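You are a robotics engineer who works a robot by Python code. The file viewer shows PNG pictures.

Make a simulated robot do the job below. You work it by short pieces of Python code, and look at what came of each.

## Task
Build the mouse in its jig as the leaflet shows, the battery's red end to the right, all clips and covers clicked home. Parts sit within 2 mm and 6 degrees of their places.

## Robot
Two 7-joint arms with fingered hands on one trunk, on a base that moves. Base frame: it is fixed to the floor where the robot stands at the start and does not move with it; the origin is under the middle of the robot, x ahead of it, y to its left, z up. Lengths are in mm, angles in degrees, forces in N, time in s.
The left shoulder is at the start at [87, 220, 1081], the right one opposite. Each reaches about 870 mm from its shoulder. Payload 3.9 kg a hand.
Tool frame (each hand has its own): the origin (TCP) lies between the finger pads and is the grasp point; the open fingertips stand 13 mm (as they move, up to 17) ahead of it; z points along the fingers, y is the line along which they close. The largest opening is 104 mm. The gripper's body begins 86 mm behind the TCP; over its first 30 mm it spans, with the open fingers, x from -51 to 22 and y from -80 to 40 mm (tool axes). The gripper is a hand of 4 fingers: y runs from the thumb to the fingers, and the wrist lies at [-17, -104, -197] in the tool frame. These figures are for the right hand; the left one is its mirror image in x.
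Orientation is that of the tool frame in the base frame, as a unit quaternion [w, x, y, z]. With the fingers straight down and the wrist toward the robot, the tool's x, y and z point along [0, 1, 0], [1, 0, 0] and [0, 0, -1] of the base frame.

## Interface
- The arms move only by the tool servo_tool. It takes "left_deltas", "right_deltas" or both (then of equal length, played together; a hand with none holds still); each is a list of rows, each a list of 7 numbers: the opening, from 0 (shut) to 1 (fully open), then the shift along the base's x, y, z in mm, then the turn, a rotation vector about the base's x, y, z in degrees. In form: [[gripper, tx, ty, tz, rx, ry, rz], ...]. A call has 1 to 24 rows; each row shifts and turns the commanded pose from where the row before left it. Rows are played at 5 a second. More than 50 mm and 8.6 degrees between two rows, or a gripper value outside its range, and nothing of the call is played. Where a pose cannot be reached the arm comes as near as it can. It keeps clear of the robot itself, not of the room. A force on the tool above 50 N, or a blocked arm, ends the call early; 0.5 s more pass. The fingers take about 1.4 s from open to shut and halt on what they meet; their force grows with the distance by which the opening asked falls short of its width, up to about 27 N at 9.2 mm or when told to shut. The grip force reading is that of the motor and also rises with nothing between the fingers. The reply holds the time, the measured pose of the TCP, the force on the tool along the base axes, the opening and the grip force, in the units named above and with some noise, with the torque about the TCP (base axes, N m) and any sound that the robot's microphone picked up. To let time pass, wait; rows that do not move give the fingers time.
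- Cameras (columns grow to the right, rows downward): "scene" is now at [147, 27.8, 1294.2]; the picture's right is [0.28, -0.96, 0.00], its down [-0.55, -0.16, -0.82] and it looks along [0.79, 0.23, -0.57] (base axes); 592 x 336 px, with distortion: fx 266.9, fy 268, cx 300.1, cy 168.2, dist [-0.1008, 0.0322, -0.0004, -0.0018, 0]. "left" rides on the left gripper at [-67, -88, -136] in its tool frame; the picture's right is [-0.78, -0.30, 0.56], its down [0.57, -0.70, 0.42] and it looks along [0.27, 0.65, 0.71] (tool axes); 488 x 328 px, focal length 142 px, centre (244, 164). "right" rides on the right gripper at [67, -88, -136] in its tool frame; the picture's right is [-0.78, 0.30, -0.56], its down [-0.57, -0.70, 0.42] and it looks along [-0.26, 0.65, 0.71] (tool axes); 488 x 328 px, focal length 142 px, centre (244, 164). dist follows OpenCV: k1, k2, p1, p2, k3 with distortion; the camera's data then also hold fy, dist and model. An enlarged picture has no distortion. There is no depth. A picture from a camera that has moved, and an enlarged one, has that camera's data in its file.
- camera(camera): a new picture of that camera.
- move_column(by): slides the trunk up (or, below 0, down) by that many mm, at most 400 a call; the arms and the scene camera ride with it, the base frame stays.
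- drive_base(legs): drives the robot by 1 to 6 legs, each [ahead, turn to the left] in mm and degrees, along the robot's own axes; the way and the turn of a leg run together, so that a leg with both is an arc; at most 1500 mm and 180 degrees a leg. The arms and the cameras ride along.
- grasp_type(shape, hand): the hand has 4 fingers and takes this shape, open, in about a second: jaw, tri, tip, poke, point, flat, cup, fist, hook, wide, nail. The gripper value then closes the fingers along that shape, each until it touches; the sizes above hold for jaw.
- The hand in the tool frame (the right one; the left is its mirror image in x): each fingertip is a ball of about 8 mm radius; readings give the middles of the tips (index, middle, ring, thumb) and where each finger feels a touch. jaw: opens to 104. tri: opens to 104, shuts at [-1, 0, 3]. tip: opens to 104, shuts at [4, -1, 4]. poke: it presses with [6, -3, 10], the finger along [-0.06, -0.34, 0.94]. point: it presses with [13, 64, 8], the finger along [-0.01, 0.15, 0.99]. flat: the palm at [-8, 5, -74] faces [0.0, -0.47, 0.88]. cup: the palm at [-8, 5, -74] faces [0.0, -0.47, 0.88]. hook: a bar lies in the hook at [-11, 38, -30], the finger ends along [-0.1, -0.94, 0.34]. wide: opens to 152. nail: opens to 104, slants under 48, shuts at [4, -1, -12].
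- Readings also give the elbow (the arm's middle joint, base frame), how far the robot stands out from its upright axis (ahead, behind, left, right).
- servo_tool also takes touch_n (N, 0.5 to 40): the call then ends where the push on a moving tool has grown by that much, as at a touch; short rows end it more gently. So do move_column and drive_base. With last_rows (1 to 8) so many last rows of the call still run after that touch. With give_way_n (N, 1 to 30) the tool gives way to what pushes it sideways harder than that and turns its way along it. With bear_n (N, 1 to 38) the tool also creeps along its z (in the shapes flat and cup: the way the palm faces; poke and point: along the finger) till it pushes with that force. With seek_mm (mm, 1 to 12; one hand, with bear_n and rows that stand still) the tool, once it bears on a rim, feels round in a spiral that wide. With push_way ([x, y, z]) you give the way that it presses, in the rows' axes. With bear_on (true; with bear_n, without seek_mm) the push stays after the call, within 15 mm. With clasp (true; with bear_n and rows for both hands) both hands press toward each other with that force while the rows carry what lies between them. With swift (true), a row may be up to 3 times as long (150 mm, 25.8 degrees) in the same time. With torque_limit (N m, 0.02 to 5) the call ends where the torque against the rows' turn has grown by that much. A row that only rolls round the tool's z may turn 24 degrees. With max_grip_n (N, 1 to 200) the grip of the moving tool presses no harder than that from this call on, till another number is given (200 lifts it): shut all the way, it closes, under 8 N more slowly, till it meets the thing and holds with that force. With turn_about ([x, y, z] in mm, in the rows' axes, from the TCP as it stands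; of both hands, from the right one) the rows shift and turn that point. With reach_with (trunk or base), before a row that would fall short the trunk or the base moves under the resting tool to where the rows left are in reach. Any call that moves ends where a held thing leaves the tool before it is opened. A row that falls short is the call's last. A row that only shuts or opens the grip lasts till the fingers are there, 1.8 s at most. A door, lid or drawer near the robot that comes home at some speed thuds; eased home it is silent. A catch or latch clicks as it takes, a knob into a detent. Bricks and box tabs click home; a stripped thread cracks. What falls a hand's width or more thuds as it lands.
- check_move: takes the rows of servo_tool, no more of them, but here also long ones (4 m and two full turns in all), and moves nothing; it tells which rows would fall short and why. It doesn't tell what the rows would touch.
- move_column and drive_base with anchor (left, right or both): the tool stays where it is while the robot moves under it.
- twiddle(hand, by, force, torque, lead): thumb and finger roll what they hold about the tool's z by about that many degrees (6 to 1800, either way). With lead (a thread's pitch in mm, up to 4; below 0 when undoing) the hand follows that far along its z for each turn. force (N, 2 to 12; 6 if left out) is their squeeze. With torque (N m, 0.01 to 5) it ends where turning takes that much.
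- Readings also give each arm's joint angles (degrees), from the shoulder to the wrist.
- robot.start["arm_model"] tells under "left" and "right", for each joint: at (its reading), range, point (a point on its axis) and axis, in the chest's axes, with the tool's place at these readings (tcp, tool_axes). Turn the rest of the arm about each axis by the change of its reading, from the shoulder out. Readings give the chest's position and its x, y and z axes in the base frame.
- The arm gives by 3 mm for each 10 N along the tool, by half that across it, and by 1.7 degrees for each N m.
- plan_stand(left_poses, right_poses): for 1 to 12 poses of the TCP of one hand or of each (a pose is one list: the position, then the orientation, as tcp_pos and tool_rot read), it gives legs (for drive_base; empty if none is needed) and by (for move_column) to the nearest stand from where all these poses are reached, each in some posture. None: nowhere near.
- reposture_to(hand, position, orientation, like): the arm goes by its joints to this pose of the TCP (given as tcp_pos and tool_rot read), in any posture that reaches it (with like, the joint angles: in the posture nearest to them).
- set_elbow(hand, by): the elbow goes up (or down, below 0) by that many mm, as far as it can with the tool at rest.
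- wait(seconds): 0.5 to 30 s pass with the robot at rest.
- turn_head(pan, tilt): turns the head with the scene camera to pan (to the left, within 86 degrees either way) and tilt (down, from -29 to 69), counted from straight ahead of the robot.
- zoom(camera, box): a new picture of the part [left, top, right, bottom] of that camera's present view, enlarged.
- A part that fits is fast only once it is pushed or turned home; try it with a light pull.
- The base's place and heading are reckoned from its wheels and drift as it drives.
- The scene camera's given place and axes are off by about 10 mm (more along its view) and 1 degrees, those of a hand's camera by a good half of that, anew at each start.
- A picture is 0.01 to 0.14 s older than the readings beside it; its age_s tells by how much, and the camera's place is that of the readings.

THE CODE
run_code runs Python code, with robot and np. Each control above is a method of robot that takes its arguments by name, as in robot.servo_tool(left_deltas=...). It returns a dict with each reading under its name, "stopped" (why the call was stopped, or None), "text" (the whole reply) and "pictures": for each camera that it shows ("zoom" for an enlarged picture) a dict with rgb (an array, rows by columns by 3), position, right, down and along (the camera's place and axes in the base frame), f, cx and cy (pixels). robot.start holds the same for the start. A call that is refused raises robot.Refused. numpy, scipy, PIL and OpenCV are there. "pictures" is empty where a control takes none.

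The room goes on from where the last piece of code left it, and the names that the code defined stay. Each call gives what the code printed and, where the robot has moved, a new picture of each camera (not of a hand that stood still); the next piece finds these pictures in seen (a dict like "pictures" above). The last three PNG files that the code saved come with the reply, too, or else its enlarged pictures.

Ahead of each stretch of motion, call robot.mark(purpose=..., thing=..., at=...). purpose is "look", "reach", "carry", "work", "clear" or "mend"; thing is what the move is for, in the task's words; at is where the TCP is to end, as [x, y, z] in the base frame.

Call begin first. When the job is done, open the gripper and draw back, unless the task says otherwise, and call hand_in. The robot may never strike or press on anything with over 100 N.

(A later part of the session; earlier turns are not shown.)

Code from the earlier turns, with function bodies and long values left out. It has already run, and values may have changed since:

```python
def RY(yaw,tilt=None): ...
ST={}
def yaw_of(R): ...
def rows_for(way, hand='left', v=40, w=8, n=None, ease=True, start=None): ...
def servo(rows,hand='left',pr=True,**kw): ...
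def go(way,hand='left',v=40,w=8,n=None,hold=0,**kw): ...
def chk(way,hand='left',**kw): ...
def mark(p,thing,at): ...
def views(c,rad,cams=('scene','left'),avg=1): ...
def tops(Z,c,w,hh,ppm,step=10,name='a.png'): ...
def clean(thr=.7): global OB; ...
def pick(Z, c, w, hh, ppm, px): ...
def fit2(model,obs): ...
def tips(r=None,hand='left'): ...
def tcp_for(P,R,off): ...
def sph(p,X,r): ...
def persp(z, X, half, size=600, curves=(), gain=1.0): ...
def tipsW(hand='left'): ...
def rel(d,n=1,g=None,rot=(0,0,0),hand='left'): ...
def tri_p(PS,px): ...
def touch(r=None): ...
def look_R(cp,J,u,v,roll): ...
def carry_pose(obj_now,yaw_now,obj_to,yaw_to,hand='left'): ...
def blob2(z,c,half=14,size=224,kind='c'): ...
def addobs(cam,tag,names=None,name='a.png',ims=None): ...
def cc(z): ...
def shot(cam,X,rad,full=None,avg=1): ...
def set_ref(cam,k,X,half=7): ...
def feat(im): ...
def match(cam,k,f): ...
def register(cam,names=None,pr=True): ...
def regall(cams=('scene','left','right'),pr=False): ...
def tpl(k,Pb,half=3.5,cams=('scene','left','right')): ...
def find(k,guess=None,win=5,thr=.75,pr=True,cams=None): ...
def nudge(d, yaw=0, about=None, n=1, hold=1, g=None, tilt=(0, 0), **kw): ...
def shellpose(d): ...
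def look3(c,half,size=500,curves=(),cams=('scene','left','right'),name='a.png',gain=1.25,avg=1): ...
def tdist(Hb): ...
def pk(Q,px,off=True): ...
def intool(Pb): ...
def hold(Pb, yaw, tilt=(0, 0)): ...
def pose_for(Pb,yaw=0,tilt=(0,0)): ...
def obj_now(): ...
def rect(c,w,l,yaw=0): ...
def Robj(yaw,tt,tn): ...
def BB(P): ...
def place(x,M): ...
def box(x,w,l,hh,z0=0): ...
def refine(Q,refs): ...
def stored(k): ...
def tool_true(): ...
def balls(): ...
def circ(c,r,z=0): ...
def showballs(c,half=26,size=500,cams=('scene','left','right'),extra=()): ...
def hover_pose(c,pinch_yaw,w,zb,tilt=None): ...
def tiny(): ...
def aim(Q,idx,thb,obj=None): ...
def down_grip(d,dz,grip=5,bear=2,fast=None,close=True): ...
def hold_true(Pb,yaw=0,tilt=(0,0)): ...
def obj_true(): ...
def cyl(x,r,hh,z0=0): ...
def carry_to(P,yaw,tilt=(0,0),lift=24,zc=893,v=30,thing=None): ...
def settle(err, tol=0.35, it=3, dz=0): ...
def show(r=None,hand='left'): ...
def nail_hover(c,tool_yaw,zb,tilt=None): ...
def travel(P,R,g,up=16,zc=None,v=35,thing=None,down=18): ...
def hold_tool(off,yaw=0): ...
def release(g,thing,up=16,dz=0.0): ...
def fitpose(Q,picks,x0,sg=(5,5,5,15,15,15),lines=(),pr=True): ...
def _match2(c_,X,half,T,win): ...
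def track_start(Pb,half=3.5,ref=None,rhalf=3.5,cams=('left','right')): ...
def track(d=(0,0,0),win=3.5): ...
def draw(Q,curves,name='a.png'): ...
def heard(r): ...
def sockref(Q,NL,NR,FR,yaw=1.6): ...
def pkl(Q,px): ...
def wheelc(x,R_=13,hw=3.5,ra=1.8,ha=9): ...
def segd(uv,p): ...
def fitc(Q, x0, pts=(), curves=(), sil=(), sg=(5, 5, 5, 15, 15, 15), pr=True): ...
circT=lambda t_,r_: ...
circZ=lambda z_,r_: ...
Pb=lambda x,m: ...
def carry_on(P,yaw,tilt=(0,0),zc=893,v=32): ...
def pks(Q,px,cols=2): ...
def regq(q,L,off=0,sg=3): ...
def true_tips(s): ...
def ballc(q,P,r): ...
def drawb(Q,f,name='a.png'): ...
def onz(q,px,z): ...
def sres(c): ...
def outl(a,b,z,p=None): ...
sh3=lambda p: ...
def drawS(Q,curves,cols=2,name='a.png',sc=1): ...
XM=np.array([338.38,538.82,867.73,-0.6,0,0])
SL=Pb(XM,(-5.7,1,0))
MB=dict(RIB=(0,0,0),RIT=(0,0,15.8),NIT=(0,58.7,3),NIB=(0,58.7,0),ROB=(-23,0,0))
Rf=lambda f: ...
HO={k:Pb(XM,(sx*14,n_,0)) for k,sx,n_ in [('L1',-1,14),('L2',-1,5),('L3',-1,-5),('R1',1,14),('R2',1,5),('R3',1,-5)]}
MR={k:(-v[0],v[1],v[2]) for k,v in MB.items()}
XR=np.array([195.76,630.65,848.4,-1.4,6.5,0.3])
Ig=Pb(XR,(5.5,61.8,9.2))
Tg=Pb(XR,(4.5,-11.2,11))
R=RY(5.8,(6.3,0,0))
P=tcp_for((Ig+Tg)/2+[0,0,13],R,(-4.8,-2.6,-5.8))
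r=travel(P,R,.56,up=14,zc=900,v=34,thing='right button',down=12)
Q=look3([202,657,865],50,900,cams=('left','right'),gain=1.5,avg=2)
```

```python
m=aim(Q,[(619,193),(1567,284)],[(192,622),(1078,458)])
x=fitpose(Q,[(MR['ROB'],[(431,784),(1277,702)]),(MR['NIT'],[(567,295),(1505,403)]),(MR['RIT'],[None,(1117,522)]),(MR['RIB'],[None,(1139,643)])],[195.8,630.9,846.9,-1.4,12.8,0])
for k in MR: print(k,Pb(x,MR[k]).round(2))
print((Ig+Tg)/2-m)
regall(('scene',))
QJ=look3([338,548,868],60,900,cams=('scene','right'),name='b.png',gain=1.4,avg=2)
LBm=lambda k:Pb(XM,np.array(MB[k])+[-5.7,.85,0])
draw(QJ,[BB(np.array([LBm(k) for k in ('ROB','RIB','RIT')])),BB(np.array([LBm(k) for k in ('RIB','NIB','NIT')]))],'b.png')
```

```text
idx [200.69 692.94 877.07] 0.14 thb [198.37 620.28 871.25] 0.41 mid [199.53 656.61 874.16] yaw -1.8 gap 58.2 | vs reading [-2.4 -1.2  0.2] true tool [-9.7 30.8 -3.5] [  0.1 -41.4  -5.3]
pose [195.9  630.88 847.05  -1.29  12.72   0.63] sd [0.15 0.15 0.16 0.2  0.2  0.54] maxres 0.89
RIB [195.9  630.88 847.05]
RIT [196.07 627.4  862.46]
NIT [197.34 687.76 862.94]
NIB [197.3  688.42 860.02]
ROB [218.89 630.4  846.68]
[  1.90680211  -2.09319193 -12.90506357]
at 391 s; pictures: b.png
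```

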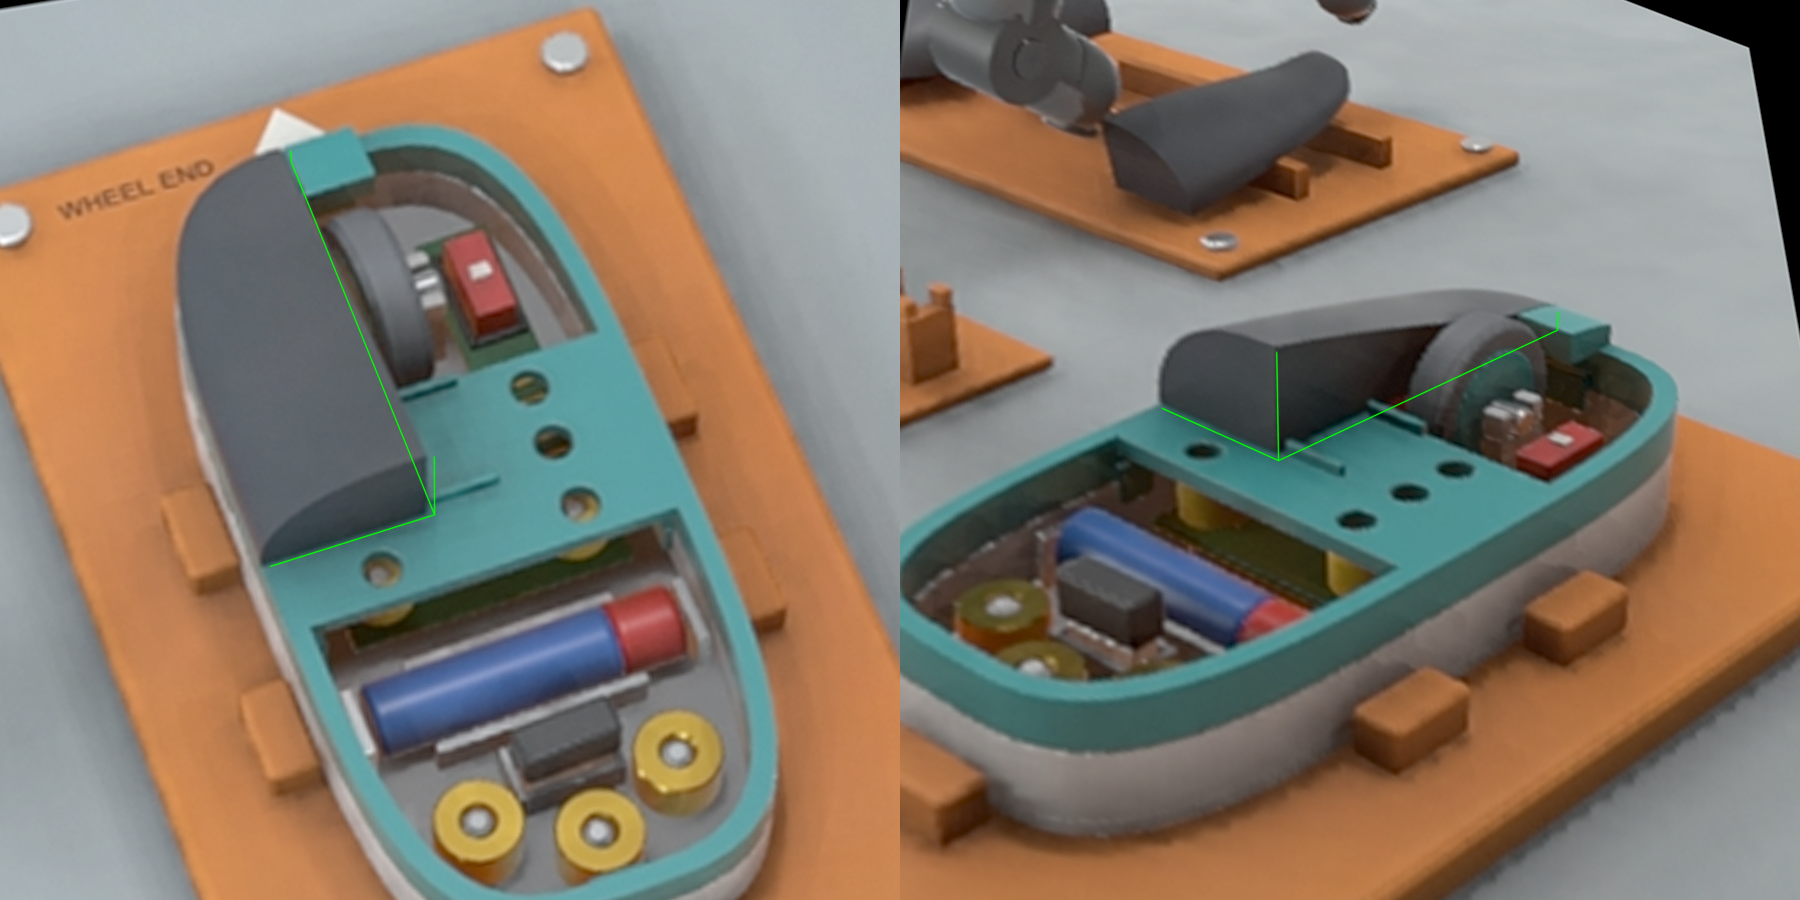

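```python
XM=fitpose(QJ,[((14,14,0),[(529,386),(1455,469)]),((14,5,0),[(552,441),(1409,492)]),((14,-5,0),[(579,505),(1357,520)]),((-14,-5,0),[(381,571),(1203,451)])],XM,sg=(3,3,1,3,.05,.05))
Ro=Robj(*XM[3:6])
for nm,px in dict(rit=[(426,453),(1277,348)],rib=[(428,510),(1279,453)],rob=[(262,563),(1161,404)]).items():
    p_,e=pk(QJ,px);print(nm,(Ro.T@(p_-XM[:3])).round(2),e)
QZ=look3(Pb(XM,(-12,3,4)),18,800,cams=('scene','right'),name='b.png',gain=1.7,avg=3)
```

```text
pose [337.39 539.71 867.68   0.1    0.    -0.01] sd [0.05 0.08 0.08 0.25 0.05 0.05] maxres 0.46
rit [-5.46  0.87 15.8 ] 0.05
rib [-5.29  0.72  0.6 ] 0.09
rob [-28.52   1.02   0.12] 0.03
at 391 s; pictures: b.png
```

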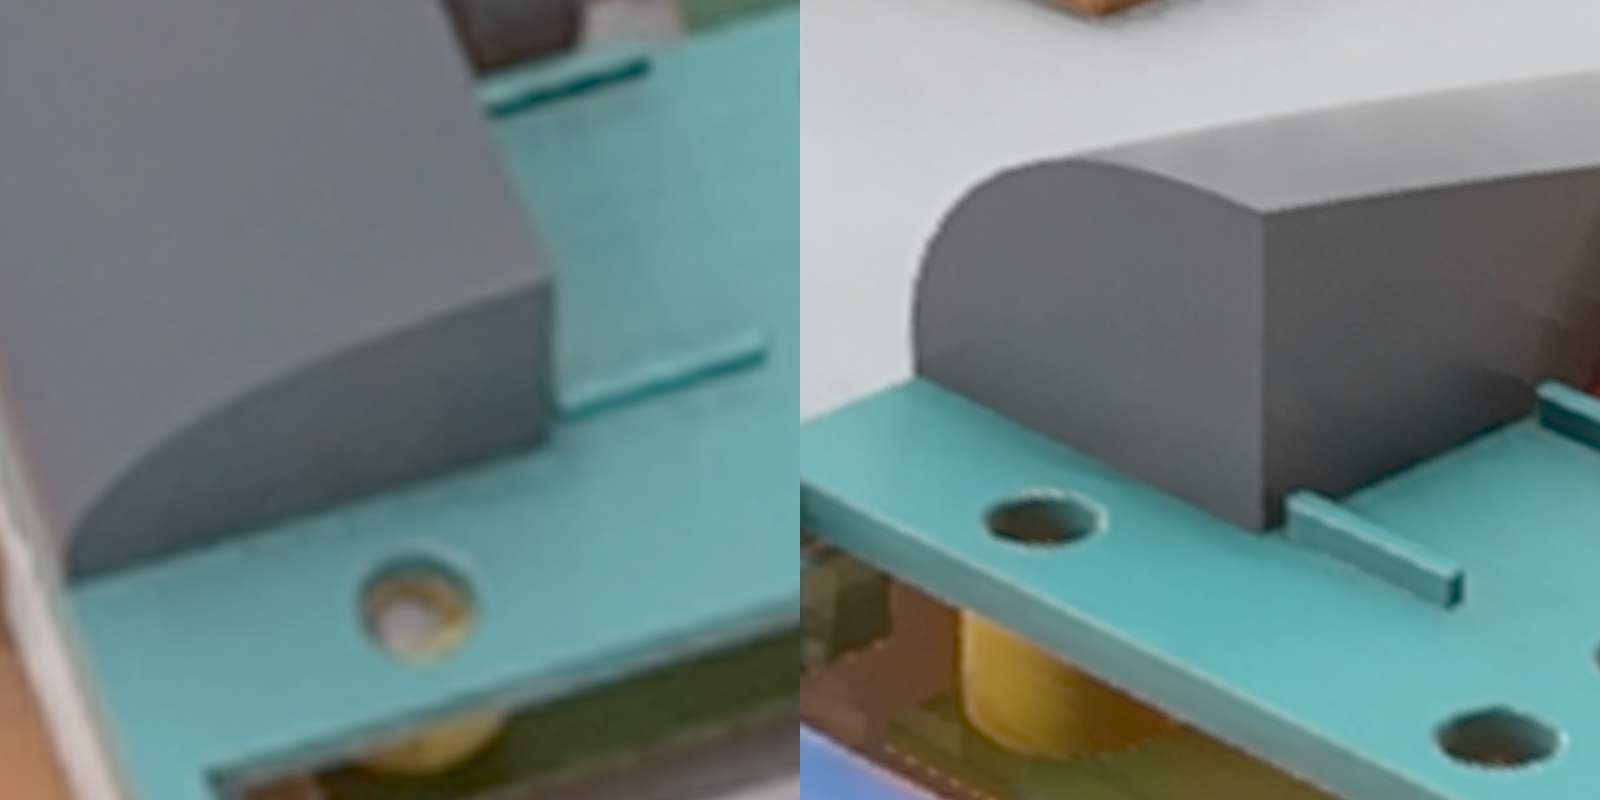

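```python
r=servo(rel((1.9,-2.1,-3),2)+rel((0,0,-3.5),1)+rel((0,0,0),1));tips();touch()
regall(('right',));register('left',['tFL','tFR','tNL','tNR','jFL','jNL'])
Q=look3([202,657,861],50,900,cams=('left','right'),gain=1.5,avg=2)
```

```text
t392.0 tcp [198.6 655.8 862.5] yaw 6.0 tilt [0.1 6.1] F [-0.3 -0.   0. ] w 58.6 g 0.0 cz 1268.4  
tool idx [-9.8 35.  -4.7] thb [ -0.6 -37.3  -5.6] | idx [204.7 691.  871. ] thb [203.  618.4 864.1] mid [203.86 654.69 867.56] pinch yaw -1.3
[]
left ['tFR', 'tNR', 'jFL'] max res 0.12 d [ 0.01  0.01  0.03 -2.85 -1.03  2.18]
at 392 s; pictures: scene, left, a.png
```

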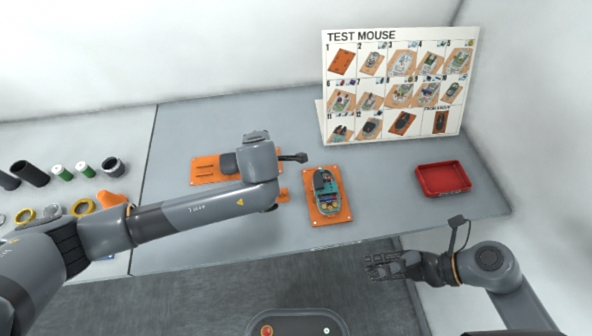

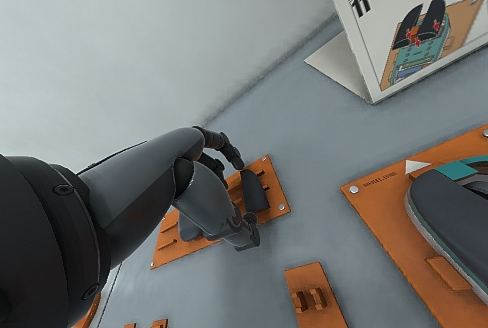

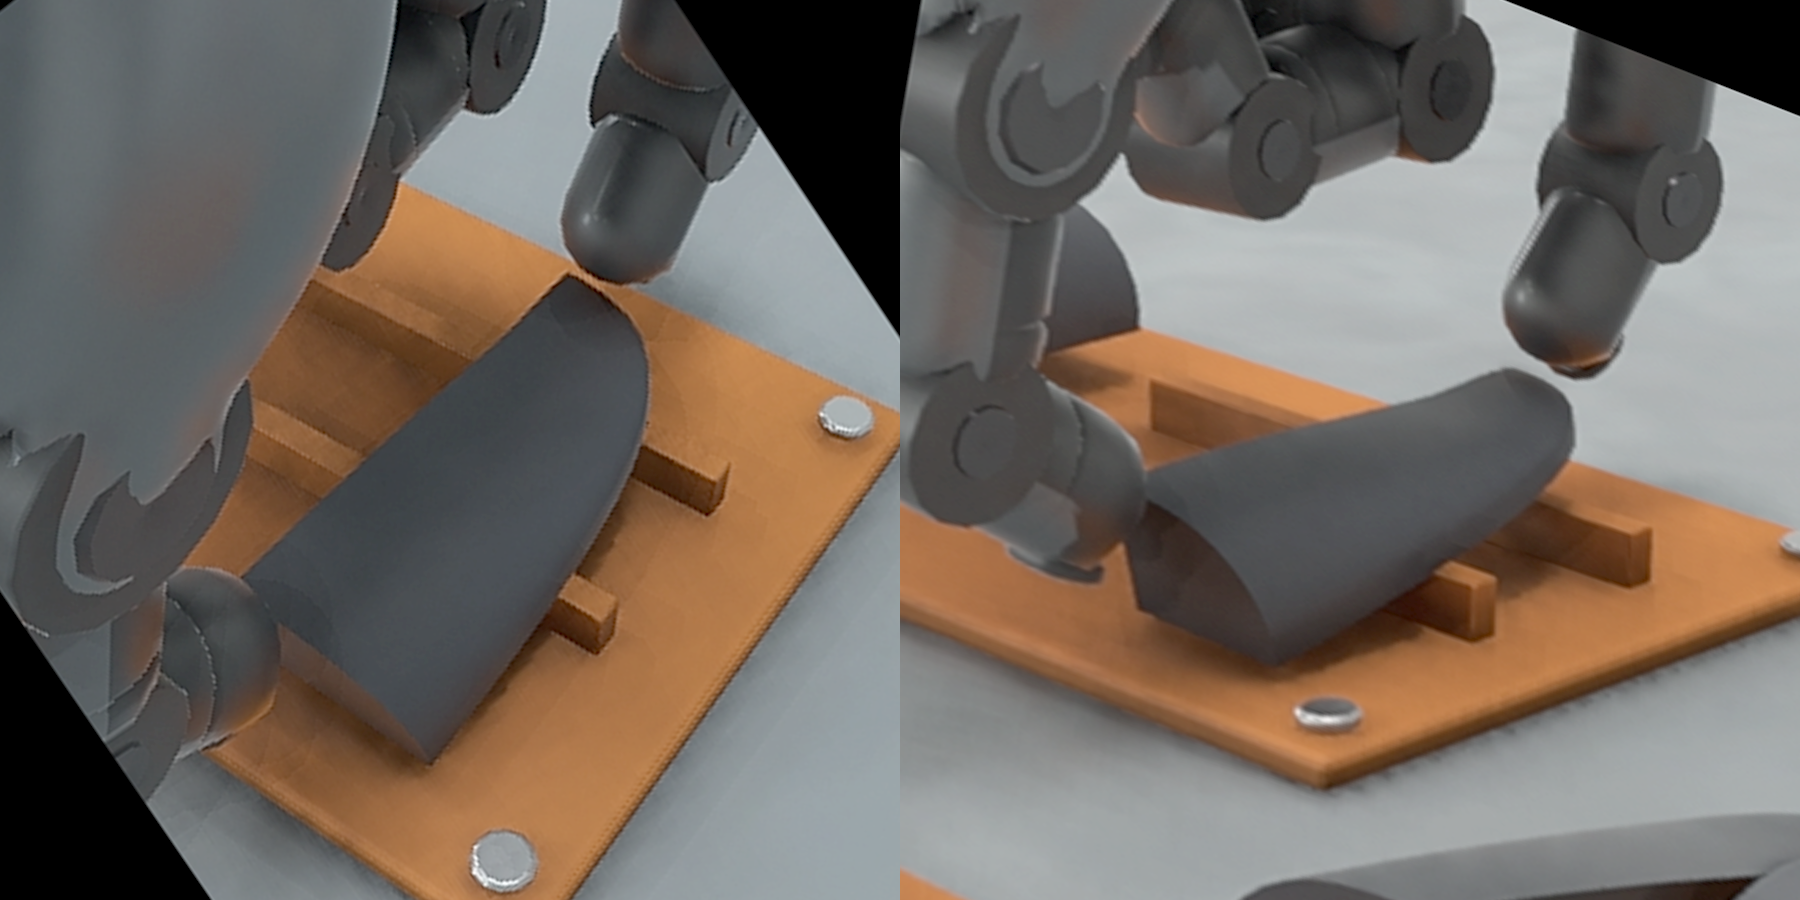

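```python
m=aim(Q,[(620,226),(1563,307)],[(192,655),(1070,488)])
print(pk(Q,[(430,765),(1277,669)]),pk(Q,[(570,274),(1505,369)]))
print(Ig,Tg,(Ig+Tg)/2-m)
```

```text
idx [202.46 690.53 870.96] 0.09 thb [200.16 617.84 865.13] 0.23 mid [201.31 654.18 868.04] yaw -1.8 gap 58.3 | vs reading [-2.6 -0.5  0.5] true tool [-9.7 31.8 -4.2] [  0.1 -40.5  -6.2]
(array([218.87, 630.3 , 846.73]), 0.02) (array([197.83, 686.6 , 863.53]), 0.52)
[202.83452811 690.86151348 864.48274529] [200.03907612 618.17210265 858.02712757] [ 0.12680211  0.33180807 -6.79006357]
at 392 s; pictures: none, as the robot has not moved
```

```python
r=servo(rel((0.1,.2,-6.5),4)+rel((0,0,0),1));tips();touch()
regall(('right',));register('left',['tFL','tFR','tNL','tNR','jFL','jNL'])
Q=look3([202,657,857],50,900,cams=('left','right'),gain=1.5,avg=2)
QN=look3([202,690,859],12,700,cams=('left','right'),name='b.png',avg=2,gain=1.8)
```

```text
t393.2 tcp [200.2 655.4 855.7] yaw 6.0 tilt [0.1 6.1] F [ 0.4 -0.  -0.1] w 58.6 g 0.0 cz 1268.4  
tool idx [-9.8 35.  -4.7] thb [ -0.6 -37.3  -5.6] | idx [206.3 690.5 864.2] thb [204.6 618.  857.3] mid [205.47 654.27 860.76] pinch yaw -1.3
[]
left ['tFR', 'tNR', 'jFL'] max res 0.10 d [-0.    0.01  0.04 -3.54  0.42  1.75]
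at 393 s; pictures: scene, left, a.png, b.png
```

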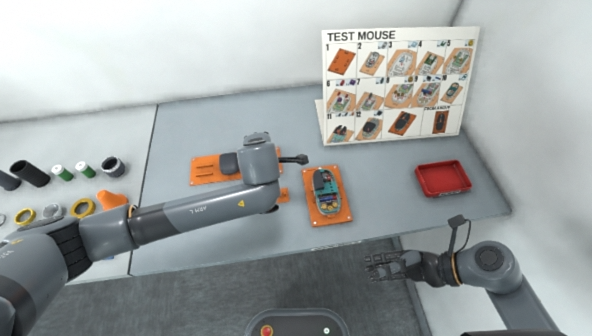

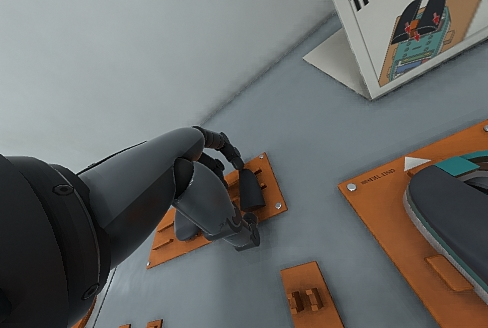

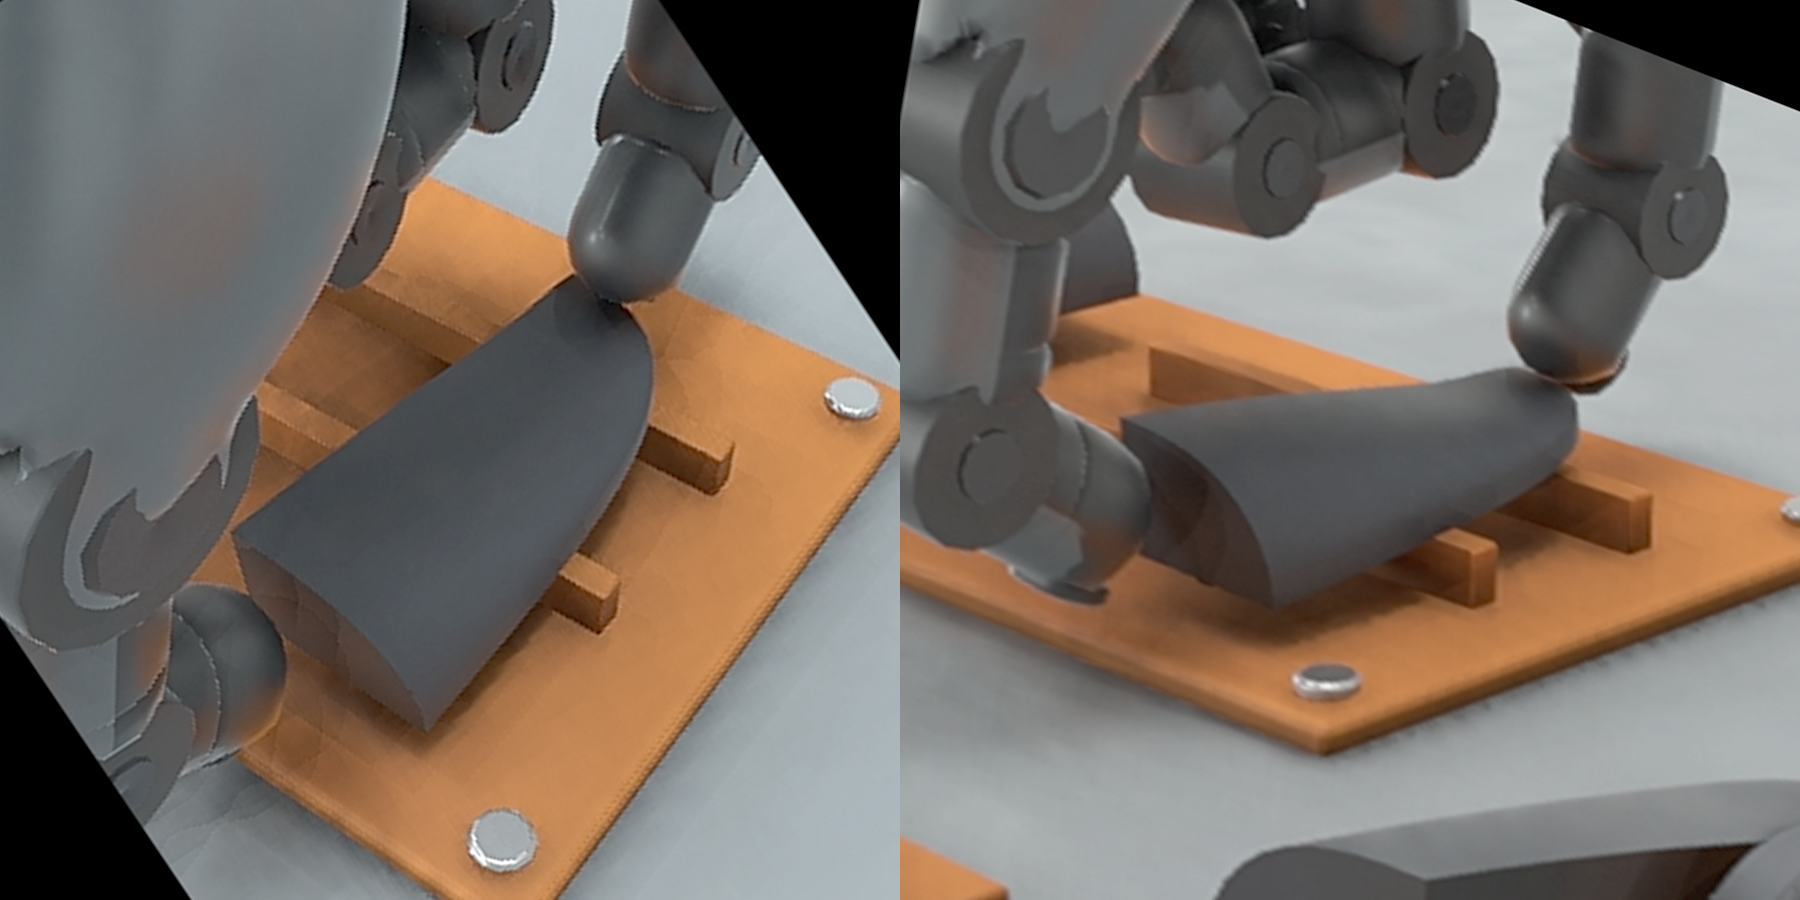

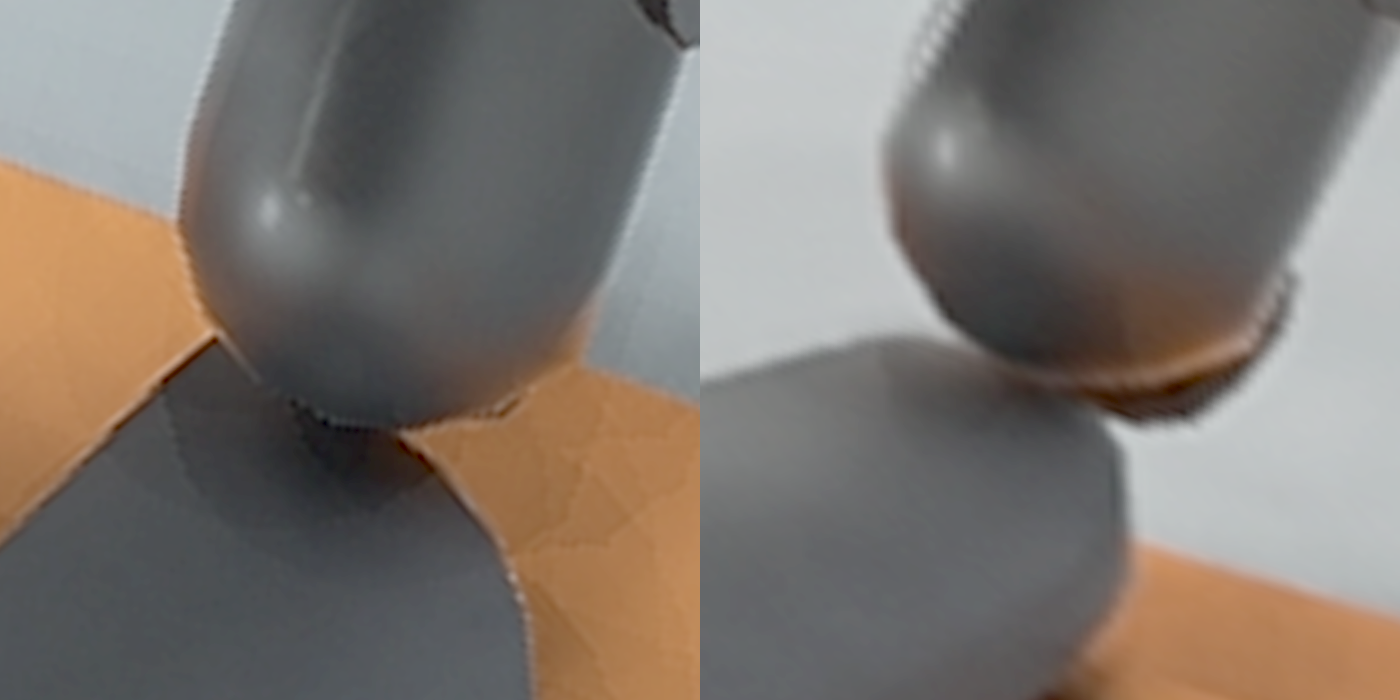

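```python
x=fitpose(Q,[(MR['ROB'],[(427,733),(1277,610)]),(MR['NIT'],[(574,275),(1508,367)]),(MR['RIT'],[(234,533),(1122,418)])],XR)
Ro=Robj(*x[3:6]);I=pk(Q,[(627,245),(1567,322)]);T=pk(Q,[(197,672),(1073,511)]);print(I,T)
print('idx in button',(Ro.T@(I[0]-x[:3])).round(1),'thb',(Ro.T@(T[0]-x[:3])).round(1))
```

```text
pose [196.42 629.97 850.19  -0.83   5.42   0.67] sd [0.14 0.15 0.15 0.23 0.18 0.43] maxres 1.06
(array([203.81, 689.84, 865.45]), 0.04) (array([201.15, 617.39, 859.15]), 0.21)
idx in button [ 6.4 61.1  9.6] thb [  4.8 -11.6  10.2]
at 393 s; pictures: none, as the robot has not moved
```

```python
rows=rel((-.4,.3,-.3),1,g=.525)+rel((0,0,0),1,g=.50)+rel((0,0,0),1,g=.475)+rel((0,0,0),3,g=0.0)
r=servo(rows,max_grip_n=8);tips();touch()
regall(('right',));register('left',['tFL','tFR','tNL','tNR','jFL','jNL'])
Q=look3([202,657,857],50,900,cams=('left','right'),gain=1.5,avg=2)
QN=look3([202,690,859],12,700,cams=('left','right'),name='b.png',avg=2,gain=1.8)
```

```text
t395.2 tcp [197.9 655.  855.3] yaw 6.0 tilt [0.1 6.1] F [0.6 1.1 0.8] w 56.7 g 8.1 cz 1268.5  
tool idx [-9.9 32.  -5.1] thb [  0.2 -33.4  -6.6] | idx [204.4 687.1 863.9] thb [201.1 621.2 858.3] mid [202.77 654.17 861.1 ] pinch yaw -2.8
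['left_mean force: [0.09, 0.14, -0.01]', 'left_touch: [[-5.2, 30.8, 3.4], -, -, [-1.0, -27.6, -7.6]]']
left ['tFR', 'tNR', 'jFL'] max res 0.08 d [-0.03 -0.   -0.01 -2.41 -0.76  1.57]
at 395 s; pictures: scene, a.png, b.png
```

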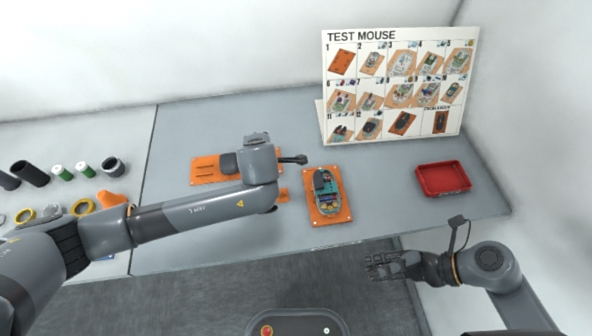

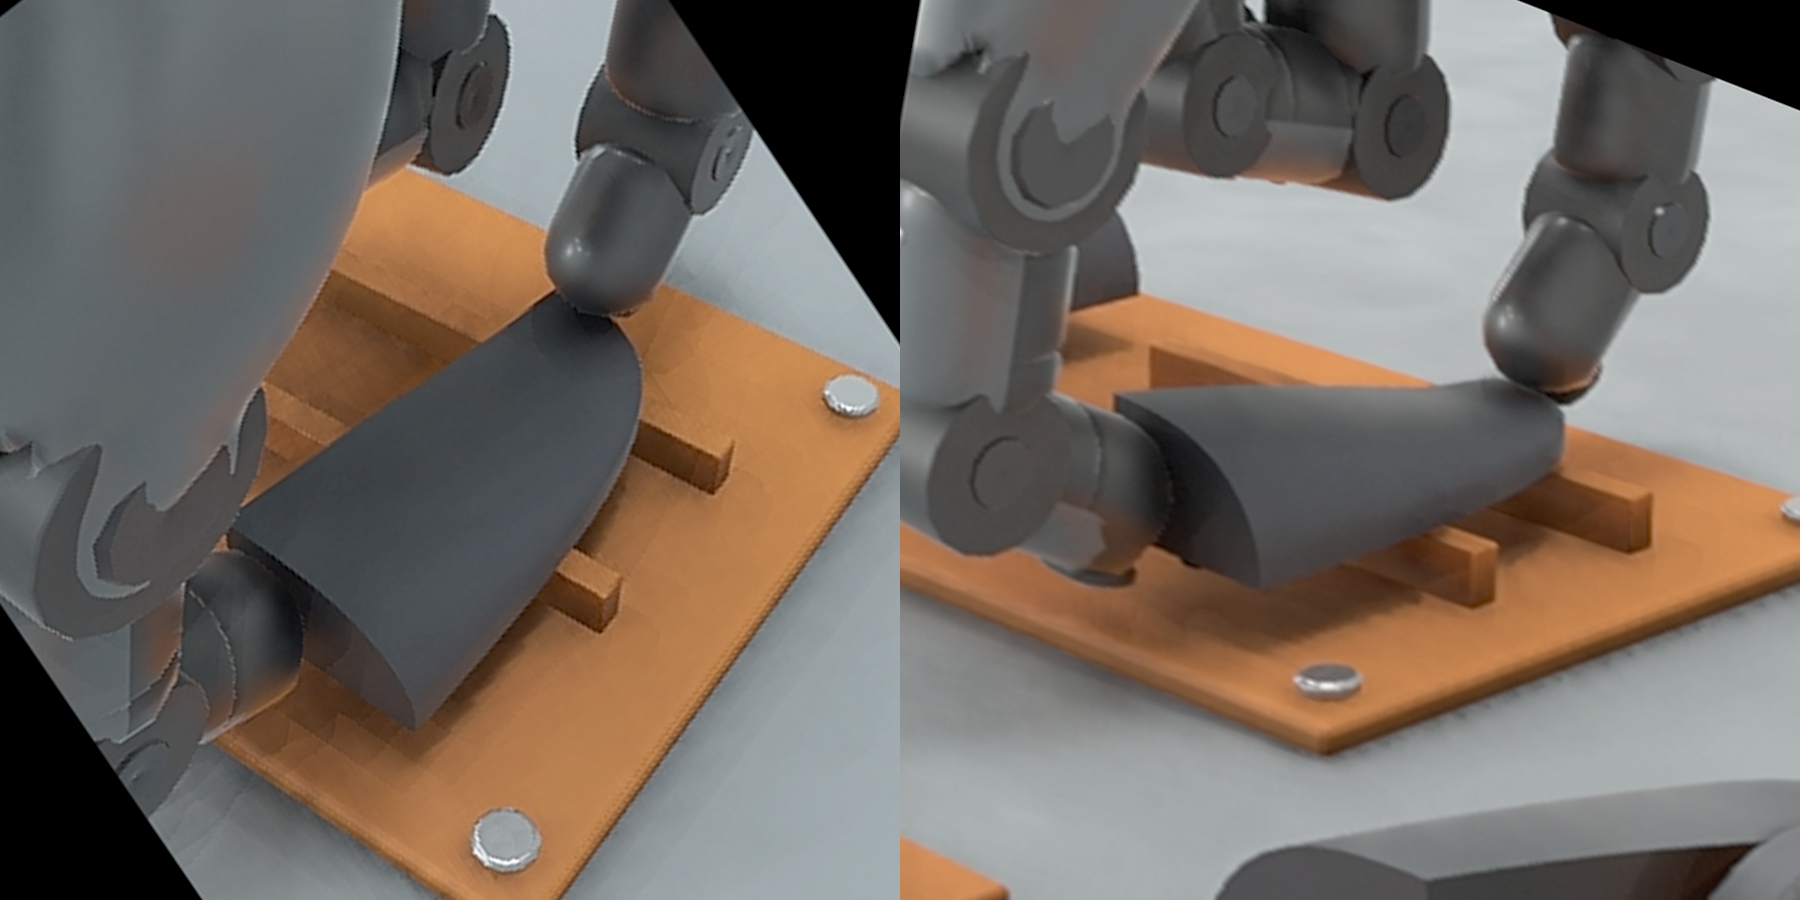

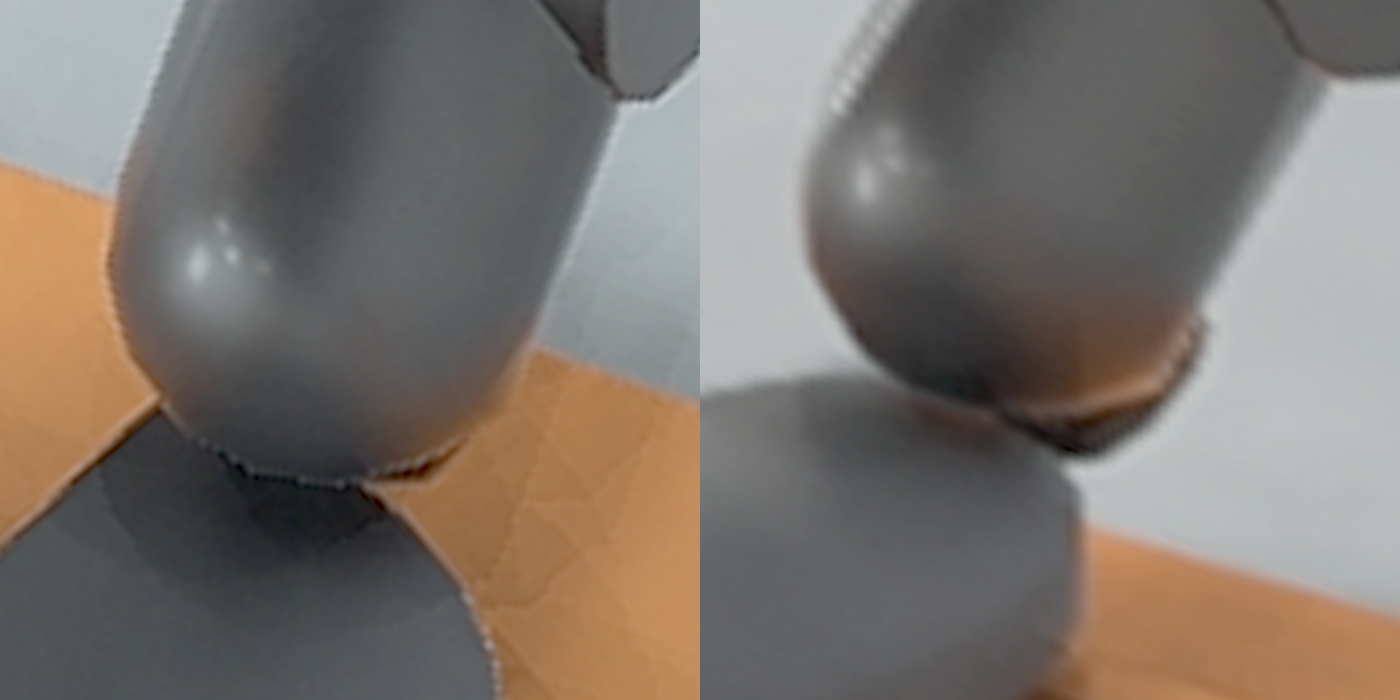

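```python
MR['RIT']=(0,0,15.5);MR['ROB']=(23.1,0,0)
QR=look3([207,628,856],16,700,cams=('left','right'),name='b.png',avg=3,gain=1.9)
x=fitpose(Q,[(MR['ROB'],[(416,731),(1262,590)]),(MR['NIT'],[(556,290),None]),(MR['RIT'],[(229,532),(1116,395)])],XR)
Ro=Robj(*x[3:6]);I=pk(Q,[(604,259),(1543,332)]);T=pk(Q,[(215,642),(1096,497)]);print(I,T)
print('idx in button',(Ro.T@(I[0]-x[:3])).round(1),'thb',(Ro.T@(T[0]-x[:3])).round(1))
for k in MR: print(k,Pb(x,MR[k]).round(2))
```

```text
pose [196.37 627.7  853.17  -0.1    0.66   1.58] sd [0.22 0.21 0.18 0.16 0.19 0.41] maxres 0.75
(array([202.74, 686.98, 864.6 ]), 0.05) (array([200.25, 621.07, 859.6 ]), 0.4)
idx in button [ 6.  59.4 10.9] thb [ 3.7 -6.6  6.6]
RIB [196.37 627.7  853.17]
RIT [196.8  627.53 868.66]
NIT [196.57 686.66 856.84]
NIB [196.49 686.7  853.84]
ROB [219.47 627.67 852.53]
at 395 s; pictures: b.png
```

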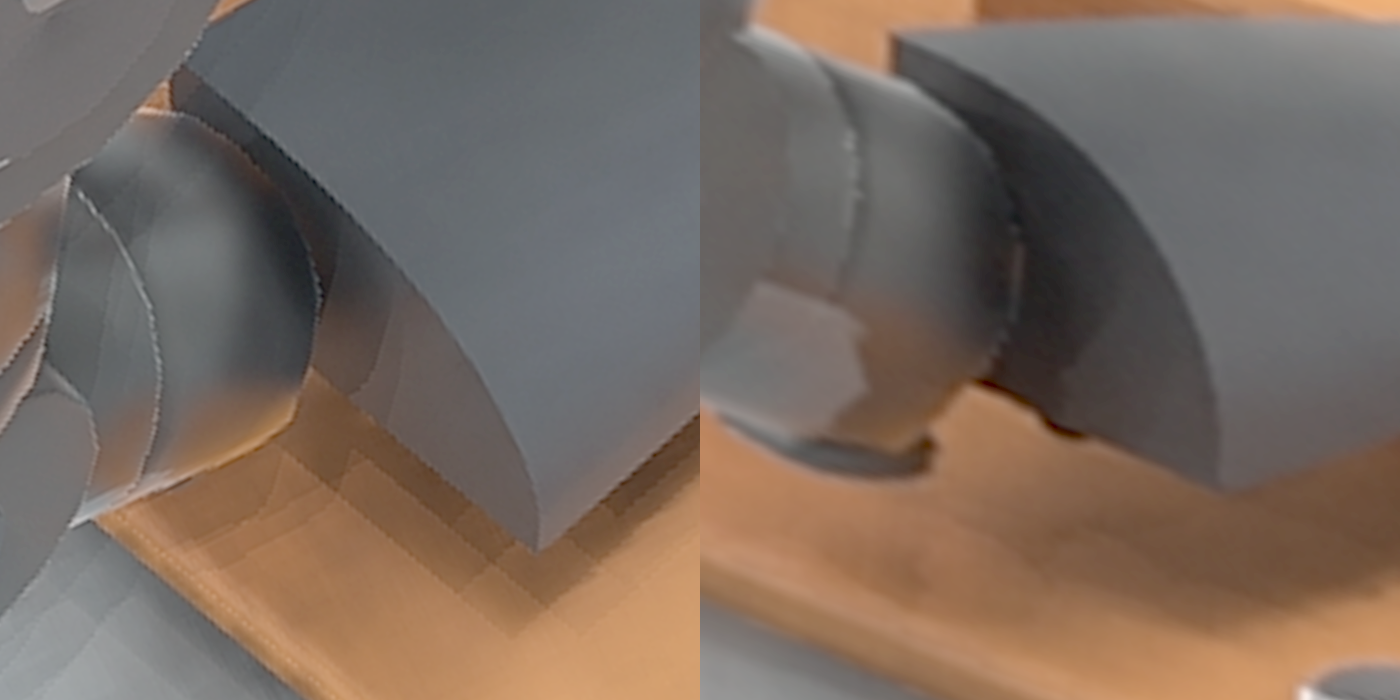

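```python
rit=pk(QR,[(172,80),(893,36)]);rob=pk(QR,[(539,551),(1221,491)]);nit=pk(QN,[(163,399),(885,378)]);print(rit,rob,nit)
from scipy.optimize import least_squares
def fit3(pts,x0,sg=(5,5,5,10,10,10)):
    x0=np.array(x0,float);s=least_squares(lambda x:np.r_[np.concatenate([(Pb(x,m)-P)/w for m,P,w in pts]),(x-x0)/np.array(sg)],x0);print('pose',s.x.round(2),s.fun[:-6].round(1));return s.x
x=fit3([(MR['RIT'],rit[0],.2),(MR['ROB'],rob[0],.2),(MR['NIT'],nit[0],.5)],x)
```

```text
(array([198.17, 626.1 , 869.34]), 0.06) (array([219.17, 627.59, 852.62]), 0.04) (array([196.89, 686.63, 857.5 ]), 0.39)
pose [196.63 626.9  854.06   0.81   1.16   4.36] [-1.8  2.4  0.9  2.5 -1.8 -1.5 -1.6 -1.6  1.6]
at 395 s; pictures: none, as the robot has not moved
```

```python
hold((196.45,627.5,853.3),0.1,(0.9,2.0))
SR=Pb(XM,(5.45,.85,0));HO={k:Pb(XM,(sx*14,n_,0)) for k,sx,n_ in [('L1',-1,14),('L2',-1,5),('L3',-1,-5),('R1',1,14),('R2',1,5),('R3',1,-5)]}
p1,R1=pose_for(SR+[1.0,0,13],XM[3]);p0,R0=ST['left']
mark('carry','right button',p1)
r=servo(rel((0,0,12),2));touch()
if not r['stopped']:
    p0,R0=ST['left'];zt=p1[2]+16
    a=p0*.85+p1*.15;a[2]=zt-8;b=p0*.45+p1*.55;b[2]=zt+1;c=p0*.04+p1*.96;c[2]=zt-3
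    r=go([(a,R0,None),(b,R1,None),(c,R1,None),(p1,R1,None)],v=22,hold=1);tips();touch()
regall(('right',));register('left',['jFL','jFR','jNL','jNR','tNR','tFR'])
Q=look3(SR+[8,26,10],48,900,cams=('left','right'),gain=1.5,avg=2)
```

```text
t396.0 tcp [196.6 656.2 866.2] yaw 6.0 tilt [0.1 6.1] F [-0.2 -0.7 -0.4] w 56.7 g 7.8 cz 1268.5  
['left_touch: [[-4.5, 31.2, 2.7], -, -, [-1.1, -28.4, -6.3]]']
t398.5 tcp [347.  567.8 882.3] yaw 5.7 tilt [2.2 5.4] F [ 0.1 -0.1  0.1] w 56.7 g 7.7 cz 1268.1  
tool idx [-9.9 32.  -5.1] thb [  0.2 -33.4  -6.6] | idx [353.5 600.  890.7] thb [349.9 534.1 885.8] mid [351.7  567.05 888.28] pinch yaw -3.2
['left_touch: [[-4.7, 31.0, 2.6], -, -, [-0.1, -26.6, -6.5]]']
left ['jFR', 'jNL', 'jNR'] max res 0.07 d [ 0.    0.01  0.08 -2.18  0.18  1.72]
at 399 s; pictures: scene, left, a.png
```

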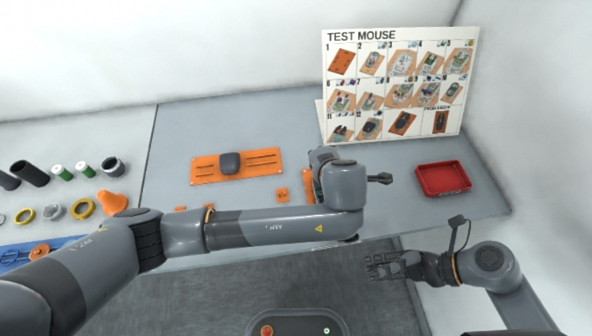

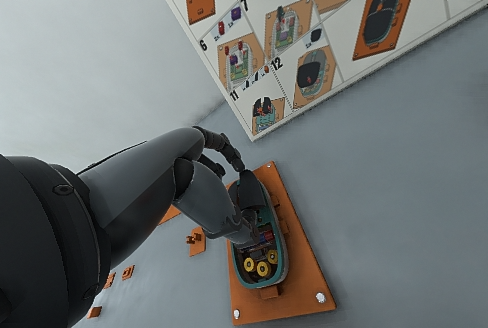

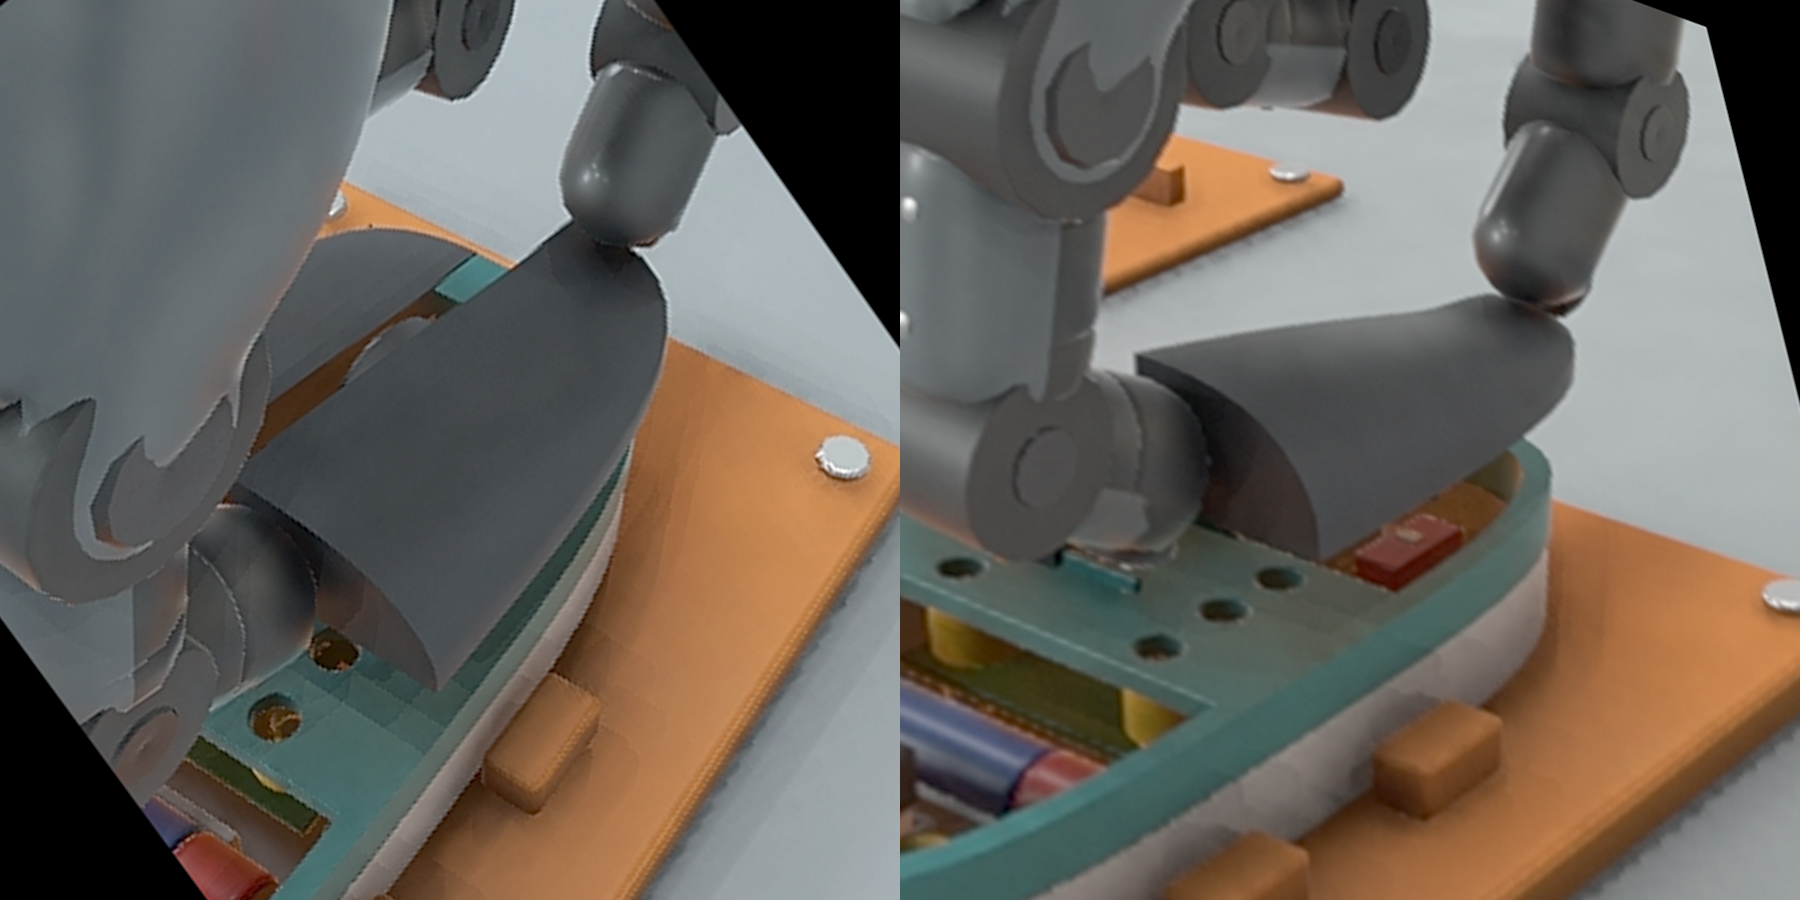

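```python
refine(Q,[(HO['R2'],[(335,650),(1223,609)]),(HO['R3'],[(275,718),(1158,647)]),(HO['R1'],[None,(1280,578)]),(HO['L3'],[None,(961,567)])])
a_,b_,p_=28.6,59.9,3.48
tt=np.linspace(5.45,a_,200);tt=5.45+(a_-5.45)*np.sin(np.linspace(0,np.pi/2,120))
OUT=np.c_[tt-5.45,b_*(1-(tt/a_)**p_).clip(0)**(1/p_)-.85,0*tt];OUT[-1,1]=0
ARC=np.c_[tt-5.45,0*tt,3+12.73*np.sqrt((1-(tt/a_)**2).clip(0))]
RB=np.array([(0,0,0),(23.15,0,0.)])
def drawR(Q,x,name='b.png'): draw(Q,[place(x,OUT),place(x,OUT+[0,0,3]),place(x,ARC),place(x,[(23.15,0,3),(23.15,0,0),(0,0,0),(0,0,15.5)]),place(x,[(0,0,0),(0,59,0),(0,59,3)])],name)
x=fitc(Q,[*obj_now(),0,0,0],pts=[((23.15,0,0),[(437,690),(1319,560)]),(MR['RIT'],[(237,485),(1137,353)]),(MR['NIT'],[(572,219),None])],
  curves=[(RB,[(1215,525),(1260,540)]),(OUT,[(500,605),(560,530),(1400,512),(1500,455),(1560,403)])])
drawR(Q,x);print('want',SR,XM[3])
```

```text
view 0 [[0.02, 0.44], [0.01, 0.36]]
view 1 [[0.07, -0.14], [0.08, -0.08], [0.19, -0.04], [0.22, -0.12]]
pose [343.98 541.11 879.83  -0.72   0.05   0.14] sd [0.14 0.17 0.17 0.15 0.2  0.42] res [-0.1, -0.1, -0.0, 0.2, -0.6, -1.1, 0.1, 0.1, -0.0, 0.0, 0.2, 0.0, 0.5, 0.4, 0.3, -0.1, -0.4]
want [342.83894276 540.57236111 867.68107639] 0.09718376215811107
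at 399 s; pictures: b.png
```

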